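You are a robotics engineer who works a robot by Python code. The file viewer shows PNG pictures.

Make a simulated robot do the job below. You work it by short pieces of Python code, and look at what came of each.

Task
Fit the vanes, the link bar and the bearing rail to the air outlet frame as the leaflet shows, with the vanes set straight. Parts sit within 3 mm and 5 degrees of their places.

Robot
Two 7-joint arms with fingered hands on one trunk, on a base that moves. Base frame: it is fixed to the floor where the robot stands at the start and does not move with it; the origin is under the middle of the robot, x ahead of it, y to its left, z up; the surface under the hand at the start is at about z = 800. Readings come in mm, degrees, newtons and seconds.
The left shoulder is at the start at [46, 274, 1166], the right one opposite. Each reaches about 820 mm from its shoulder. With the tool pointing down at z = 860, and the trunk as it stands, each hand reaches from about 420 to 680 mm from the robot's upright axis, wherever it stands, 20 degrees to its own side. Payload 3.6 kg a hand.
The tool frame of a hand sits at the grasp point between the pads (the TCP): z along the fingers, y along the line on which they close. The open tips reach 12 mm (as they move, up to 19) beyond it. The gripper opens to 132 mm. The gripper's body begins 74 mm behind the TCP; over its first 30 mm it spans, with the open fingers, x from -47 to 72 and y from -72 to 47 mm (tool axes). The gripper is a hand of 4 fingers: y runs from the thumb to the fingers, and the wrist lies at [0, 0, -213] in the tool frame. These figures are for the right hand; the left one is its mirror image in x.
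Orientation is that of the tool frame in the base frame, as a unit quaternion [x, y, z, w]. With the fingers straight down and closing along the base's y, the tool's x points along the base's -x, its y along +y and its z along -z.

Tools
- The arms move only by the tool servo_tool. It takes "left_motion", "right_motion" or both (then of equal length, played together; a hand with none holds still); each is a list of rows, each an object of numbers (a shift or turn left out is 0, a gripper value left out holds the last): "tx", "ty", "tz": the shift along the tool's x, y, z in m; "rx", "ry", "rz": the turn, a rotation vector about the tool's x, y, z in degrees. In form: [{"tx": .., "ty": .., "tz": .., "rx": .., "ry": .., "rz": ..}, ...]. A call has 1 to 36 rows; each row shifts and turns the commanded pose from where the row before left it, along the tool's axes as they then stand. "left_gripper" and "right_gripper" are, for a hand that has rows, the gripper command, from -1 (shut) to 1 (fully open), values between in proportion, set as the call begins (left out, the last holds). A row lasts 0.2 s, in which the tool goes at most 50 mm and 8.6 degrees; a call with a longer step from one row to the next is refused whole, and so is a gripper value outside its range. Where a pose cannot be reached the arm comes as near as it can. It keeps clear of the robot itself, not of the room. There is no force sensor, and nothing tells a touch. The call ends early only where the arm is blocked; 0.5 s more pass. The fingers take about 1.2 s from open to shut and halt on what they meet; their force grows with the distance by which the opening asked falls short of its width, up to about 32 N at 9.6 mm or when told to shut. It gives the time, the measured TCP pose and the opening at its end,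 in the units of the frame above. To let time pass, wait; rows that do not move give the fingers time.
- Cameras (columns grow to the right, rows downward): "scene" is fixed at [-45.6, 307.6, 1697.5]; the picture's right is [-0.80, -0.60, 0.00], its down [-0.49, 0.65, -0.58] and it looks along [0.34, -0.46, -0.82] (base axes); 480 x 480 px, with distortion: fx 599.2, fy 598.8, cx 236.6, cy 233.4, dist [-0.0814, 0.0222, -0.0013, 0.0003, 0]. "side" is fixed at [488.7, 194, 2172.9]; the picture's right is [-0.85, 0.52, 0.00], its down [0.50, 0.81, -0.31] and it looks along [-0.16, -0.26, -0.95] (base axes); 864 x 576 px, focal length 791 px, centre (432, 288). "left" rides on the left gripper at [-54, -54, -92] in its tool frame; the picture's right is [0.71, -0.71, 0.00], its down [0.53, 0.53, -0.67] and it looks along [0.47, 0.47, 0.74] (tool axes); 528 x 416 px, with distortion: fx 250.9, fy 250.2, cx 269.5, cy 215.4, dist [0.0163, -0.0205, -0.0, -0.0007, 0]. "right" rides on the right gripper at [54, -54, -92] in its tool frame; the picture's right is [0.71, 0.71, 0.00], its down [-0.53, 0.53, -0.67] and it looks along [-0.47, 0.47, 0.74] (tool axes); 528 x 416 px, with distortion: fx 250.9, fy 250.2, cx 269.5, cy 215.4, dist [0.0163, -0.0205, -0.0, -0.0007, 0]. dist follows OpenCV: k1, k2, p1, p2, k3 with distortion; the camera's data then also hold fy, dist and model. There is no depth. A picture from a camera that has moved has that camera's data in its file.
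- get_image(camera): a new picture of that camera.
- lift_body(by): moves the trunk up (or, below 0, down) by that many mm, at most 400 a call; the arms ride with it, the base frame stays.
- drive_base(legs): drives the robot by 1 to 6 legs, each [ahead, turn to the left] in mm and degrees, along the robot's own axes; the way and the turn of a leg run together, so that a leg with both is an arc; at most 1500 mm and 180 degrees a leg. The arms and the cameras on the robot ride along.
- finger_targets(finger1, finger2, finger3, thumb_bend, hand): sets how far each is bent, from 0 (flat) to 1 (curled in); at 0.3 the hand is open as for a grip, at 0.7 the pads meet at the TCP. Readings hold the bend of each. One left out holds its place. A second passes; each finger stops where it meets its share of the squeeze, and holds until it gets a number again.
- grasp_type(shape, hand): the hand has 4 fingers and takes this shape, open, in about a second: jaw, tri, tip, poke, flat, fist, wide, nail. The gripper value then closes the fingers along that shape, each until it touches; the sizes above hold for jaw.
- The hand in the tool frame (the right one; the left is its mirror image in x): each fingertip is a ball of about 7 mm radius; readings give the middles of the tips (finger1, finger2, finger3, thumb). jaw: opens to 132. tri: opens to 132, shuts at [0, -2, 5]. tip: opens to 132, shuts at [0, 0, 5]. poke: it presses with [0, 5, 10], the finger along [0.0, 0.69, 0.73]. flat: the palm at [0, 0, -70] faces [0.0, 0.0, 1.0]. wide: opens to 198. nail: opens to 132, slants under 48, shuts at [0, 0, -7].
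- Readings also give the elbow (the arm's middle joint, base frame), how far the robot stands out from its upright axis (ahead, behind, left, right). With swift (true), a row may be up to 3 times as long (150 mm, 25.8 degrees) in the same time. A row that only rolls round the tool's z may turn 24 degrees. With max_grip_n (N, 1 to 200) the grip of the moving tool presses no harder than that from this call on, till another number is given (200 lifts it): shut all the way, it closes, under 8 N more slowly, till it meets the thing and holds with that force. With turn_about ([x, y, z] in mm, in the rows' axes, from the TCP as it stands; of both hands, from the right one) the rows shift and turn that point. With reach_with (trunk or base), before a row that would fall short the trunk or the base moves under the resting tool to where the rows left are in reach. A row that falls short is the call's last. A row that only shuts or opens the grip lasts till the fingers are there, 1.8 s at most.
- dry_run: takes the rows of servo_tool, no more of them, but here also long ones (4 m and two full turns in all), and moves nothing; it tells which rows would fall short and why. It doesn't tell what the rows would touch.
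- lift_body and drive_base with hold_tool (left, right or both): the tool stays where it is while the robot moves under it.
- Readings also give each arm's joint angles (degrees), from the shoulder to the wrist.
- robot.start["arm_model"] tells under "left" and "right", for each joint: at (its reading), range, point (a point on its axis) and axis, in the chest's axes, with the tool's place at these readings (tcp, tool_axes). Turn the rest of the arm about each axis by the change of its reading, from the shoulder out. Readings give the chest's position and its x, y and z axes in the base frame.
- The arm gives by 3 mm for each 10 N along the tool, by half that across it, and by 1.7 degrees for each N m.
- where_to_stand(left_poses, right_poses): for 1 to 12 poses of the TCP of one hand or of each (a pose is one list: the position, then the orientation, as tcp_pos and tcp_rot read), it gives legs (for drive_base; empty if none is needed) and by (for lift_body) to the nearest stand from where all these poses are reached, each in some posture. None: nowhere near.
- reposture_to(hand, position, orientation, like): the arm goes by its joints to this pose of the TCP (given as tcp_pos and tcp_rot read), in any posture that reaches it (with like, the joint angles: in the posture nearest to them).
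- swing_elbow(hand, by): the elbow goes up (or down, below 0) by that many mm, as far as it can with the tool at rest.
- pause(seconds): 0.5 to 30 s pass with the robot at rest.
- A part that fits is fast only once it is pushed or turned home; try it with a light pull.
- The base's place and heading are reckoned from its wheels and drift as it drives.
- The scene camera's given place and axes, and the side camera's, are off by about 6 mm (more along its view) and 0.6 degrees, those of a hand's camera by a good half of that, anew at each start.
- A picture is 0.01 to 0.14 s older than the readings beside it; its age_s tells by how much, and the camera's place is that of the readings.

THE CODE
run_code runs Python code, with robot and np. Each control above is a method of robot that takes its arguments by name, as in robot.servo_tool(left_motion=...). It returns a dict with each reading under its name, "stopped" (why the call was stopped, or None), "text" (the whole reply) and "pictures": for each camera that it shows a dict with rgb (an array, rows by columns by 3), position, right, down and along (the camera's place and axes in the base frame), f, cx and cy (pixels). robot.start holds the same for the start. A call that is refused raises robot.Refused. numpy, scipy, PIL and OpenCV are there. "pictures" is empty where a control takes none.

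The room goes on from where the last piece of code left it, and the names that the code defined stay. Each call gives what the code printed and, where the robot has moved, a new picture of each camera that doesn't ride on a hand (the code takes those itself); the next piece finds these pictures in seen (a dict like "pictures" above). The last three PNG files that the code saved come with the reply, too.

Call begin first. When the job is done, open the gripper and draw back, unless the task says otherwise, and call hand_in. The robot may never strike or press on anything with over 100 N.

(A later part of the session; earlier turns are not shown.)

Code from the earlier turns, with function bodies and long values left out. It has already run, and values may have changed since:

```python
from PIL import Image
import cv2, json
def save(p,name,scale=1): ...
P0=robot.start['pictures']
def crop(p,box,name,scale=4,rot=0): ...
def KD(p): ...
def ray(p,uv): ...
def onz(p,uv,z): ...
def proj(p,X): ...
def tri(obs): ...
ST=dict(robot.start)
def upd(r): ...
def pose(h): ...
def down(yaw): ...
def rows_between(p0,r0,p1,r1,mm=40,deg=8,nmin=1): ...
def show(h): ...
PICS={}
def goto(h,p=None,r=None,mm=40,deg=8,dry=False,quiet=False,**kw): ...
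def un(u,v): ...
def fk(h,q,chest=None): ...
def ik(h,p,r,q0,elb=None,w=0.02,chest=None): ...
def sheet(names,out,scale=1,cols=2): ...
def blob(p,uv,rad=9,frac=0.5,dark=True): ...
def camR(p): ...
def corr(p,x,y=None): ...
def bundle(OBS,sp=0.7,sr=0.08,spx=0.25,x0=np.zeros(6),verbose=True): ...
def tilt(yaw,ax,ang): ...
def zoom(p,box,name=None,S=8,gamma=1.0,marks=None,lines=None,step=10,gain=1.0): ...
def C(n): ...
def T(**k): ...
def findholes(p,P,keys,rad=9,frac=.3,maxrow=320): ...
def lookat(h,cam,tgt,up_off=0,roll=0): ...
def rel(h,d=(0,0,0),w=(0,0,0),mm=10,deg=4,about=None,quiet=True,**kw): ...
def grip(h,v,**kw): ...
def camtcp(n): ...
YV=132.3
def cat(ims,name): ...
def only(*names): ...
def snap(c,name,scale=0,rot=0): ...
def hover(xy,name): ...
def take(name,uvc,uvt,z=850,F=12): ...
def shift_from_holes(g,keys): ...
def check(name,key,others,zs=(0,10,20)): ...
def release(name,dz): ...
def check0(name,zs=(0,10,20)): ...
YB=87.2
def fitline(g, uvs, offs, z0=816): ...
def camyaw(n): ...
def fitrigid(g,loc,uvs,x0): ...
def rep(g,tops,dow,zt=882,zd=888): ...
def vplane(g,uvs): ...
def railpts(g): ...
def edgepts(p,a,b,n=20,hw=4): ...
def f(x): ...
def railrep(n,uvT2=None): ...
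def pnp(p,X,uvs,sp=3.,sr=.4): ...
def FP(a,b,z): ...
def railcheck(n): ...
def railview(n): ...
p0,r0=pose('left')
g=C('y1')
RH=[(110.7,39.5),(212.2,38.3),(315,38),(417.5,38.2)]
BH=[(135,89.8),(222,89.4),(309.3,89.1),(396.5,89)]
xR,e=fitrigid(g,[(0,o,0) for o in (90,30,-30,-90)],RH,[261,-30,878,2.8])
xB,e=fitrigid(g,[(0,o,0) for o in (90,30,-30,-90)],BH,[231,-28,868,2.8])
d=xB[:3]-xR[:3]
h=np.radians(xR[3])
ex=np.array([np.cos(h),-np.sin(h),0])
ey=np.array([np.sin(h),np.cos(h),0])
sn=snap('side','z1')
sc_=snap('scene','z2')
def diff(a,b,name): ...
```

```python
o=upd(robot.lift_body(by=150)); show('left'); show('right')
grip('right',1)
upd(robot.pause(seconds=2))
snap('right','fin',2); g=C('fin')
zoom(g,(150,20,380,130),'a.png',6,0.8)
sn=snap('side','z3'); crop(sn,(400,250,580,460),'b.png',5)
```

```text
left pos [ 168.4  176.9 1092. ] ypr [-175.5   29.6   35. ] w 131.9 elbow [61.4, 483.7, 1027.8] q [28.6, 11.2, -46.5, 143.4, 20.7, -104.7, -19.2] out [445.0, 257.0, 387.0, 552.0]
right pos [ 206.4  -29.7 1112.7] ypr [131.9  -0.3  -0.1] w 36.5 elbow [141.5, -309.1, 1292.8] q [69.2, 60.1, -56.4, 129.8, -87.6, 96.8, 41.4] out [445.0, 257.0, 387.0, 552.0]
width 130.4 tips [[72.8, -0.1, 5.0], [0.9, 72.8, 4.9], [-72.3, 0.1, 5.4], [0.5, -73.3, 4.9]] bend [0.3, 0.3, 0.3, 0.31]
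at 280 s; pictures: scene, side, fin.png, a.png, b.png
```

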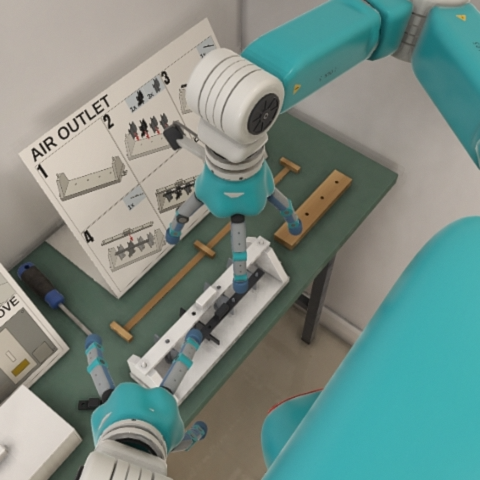

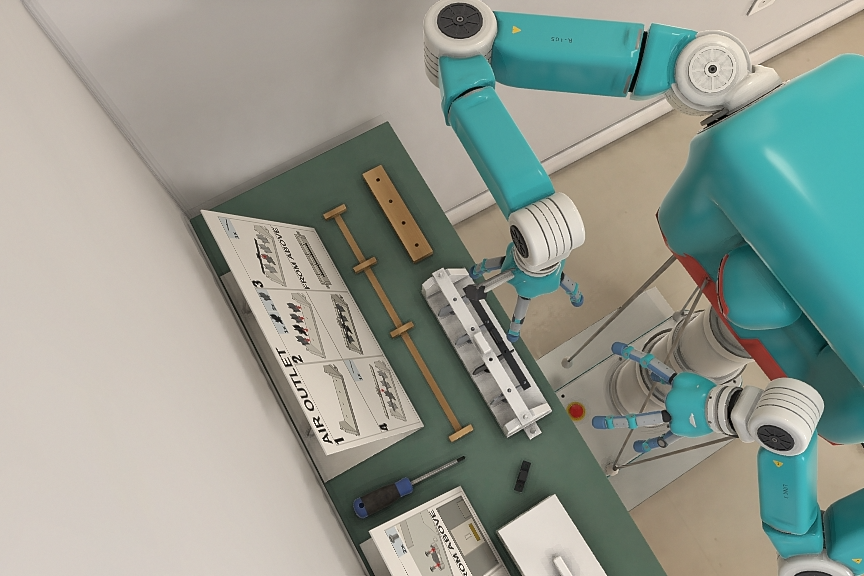

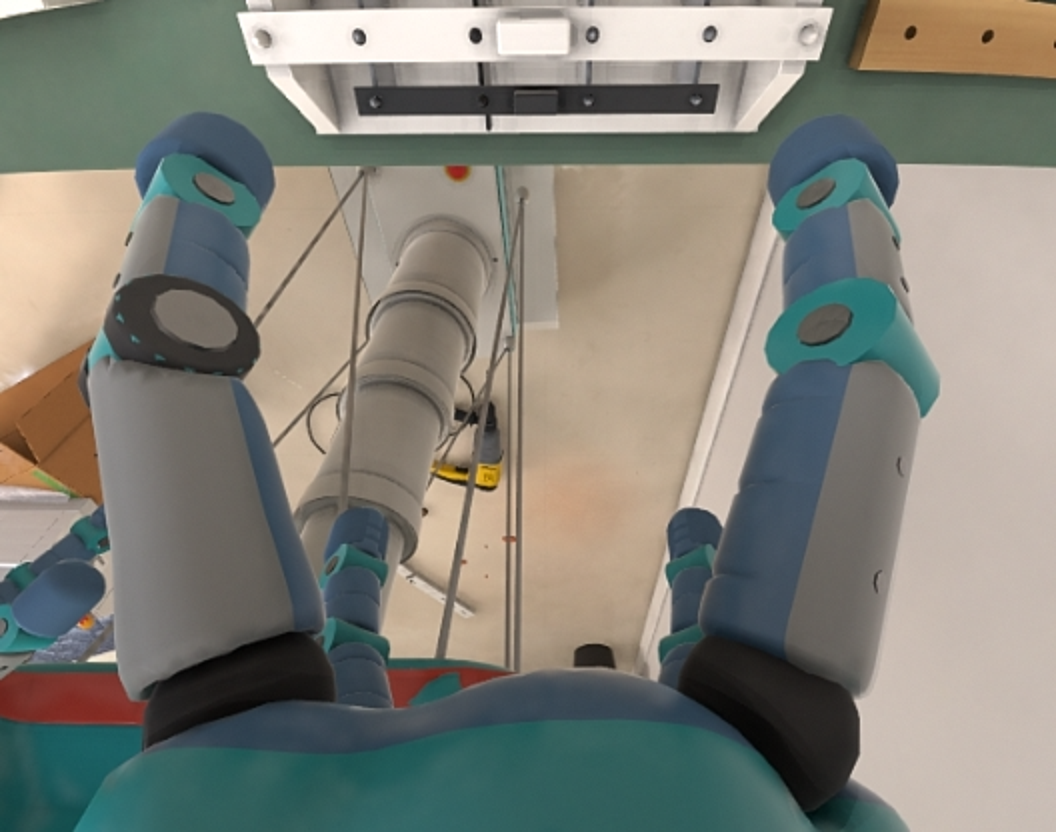

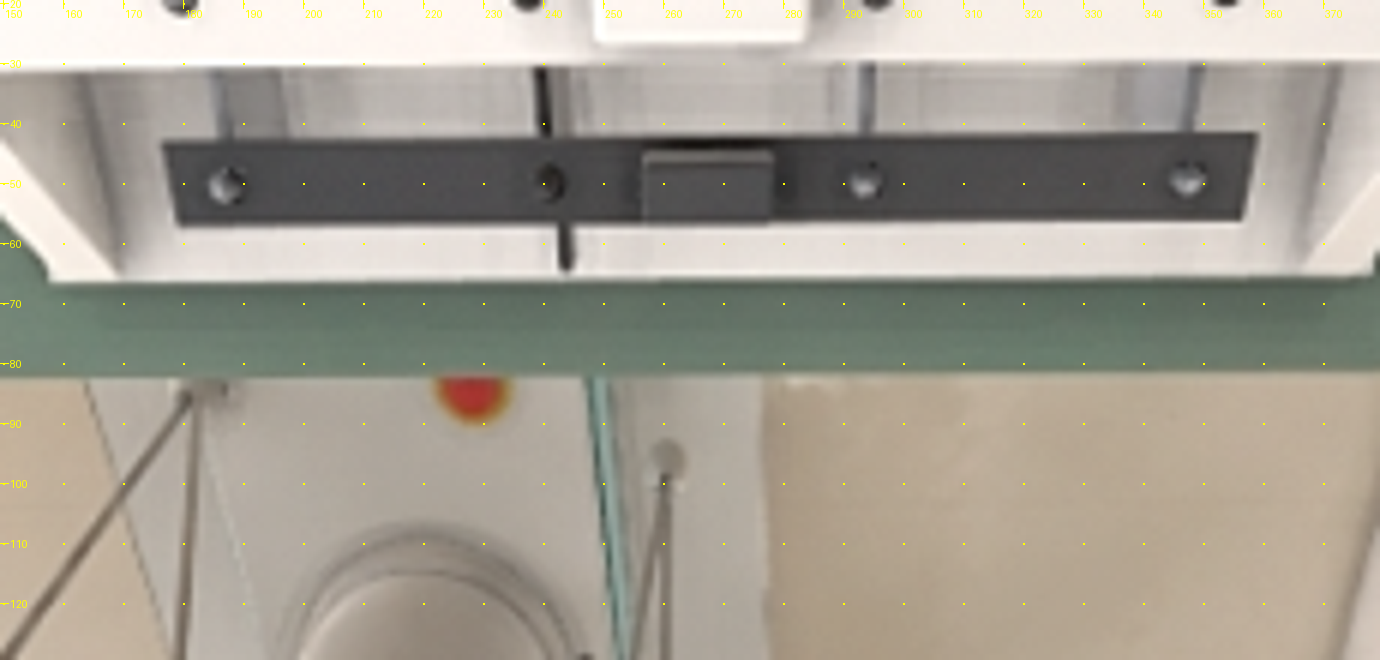

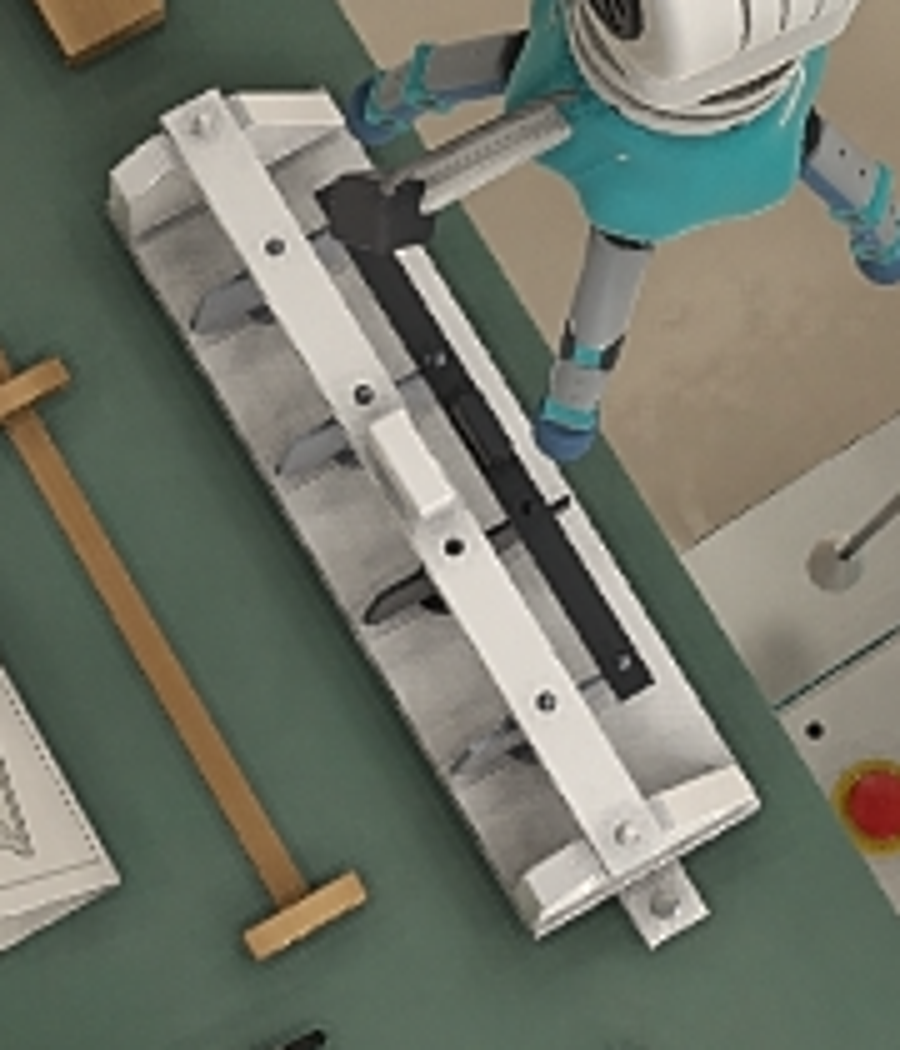

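Request:
hand_in()

```text
Handed in.
```

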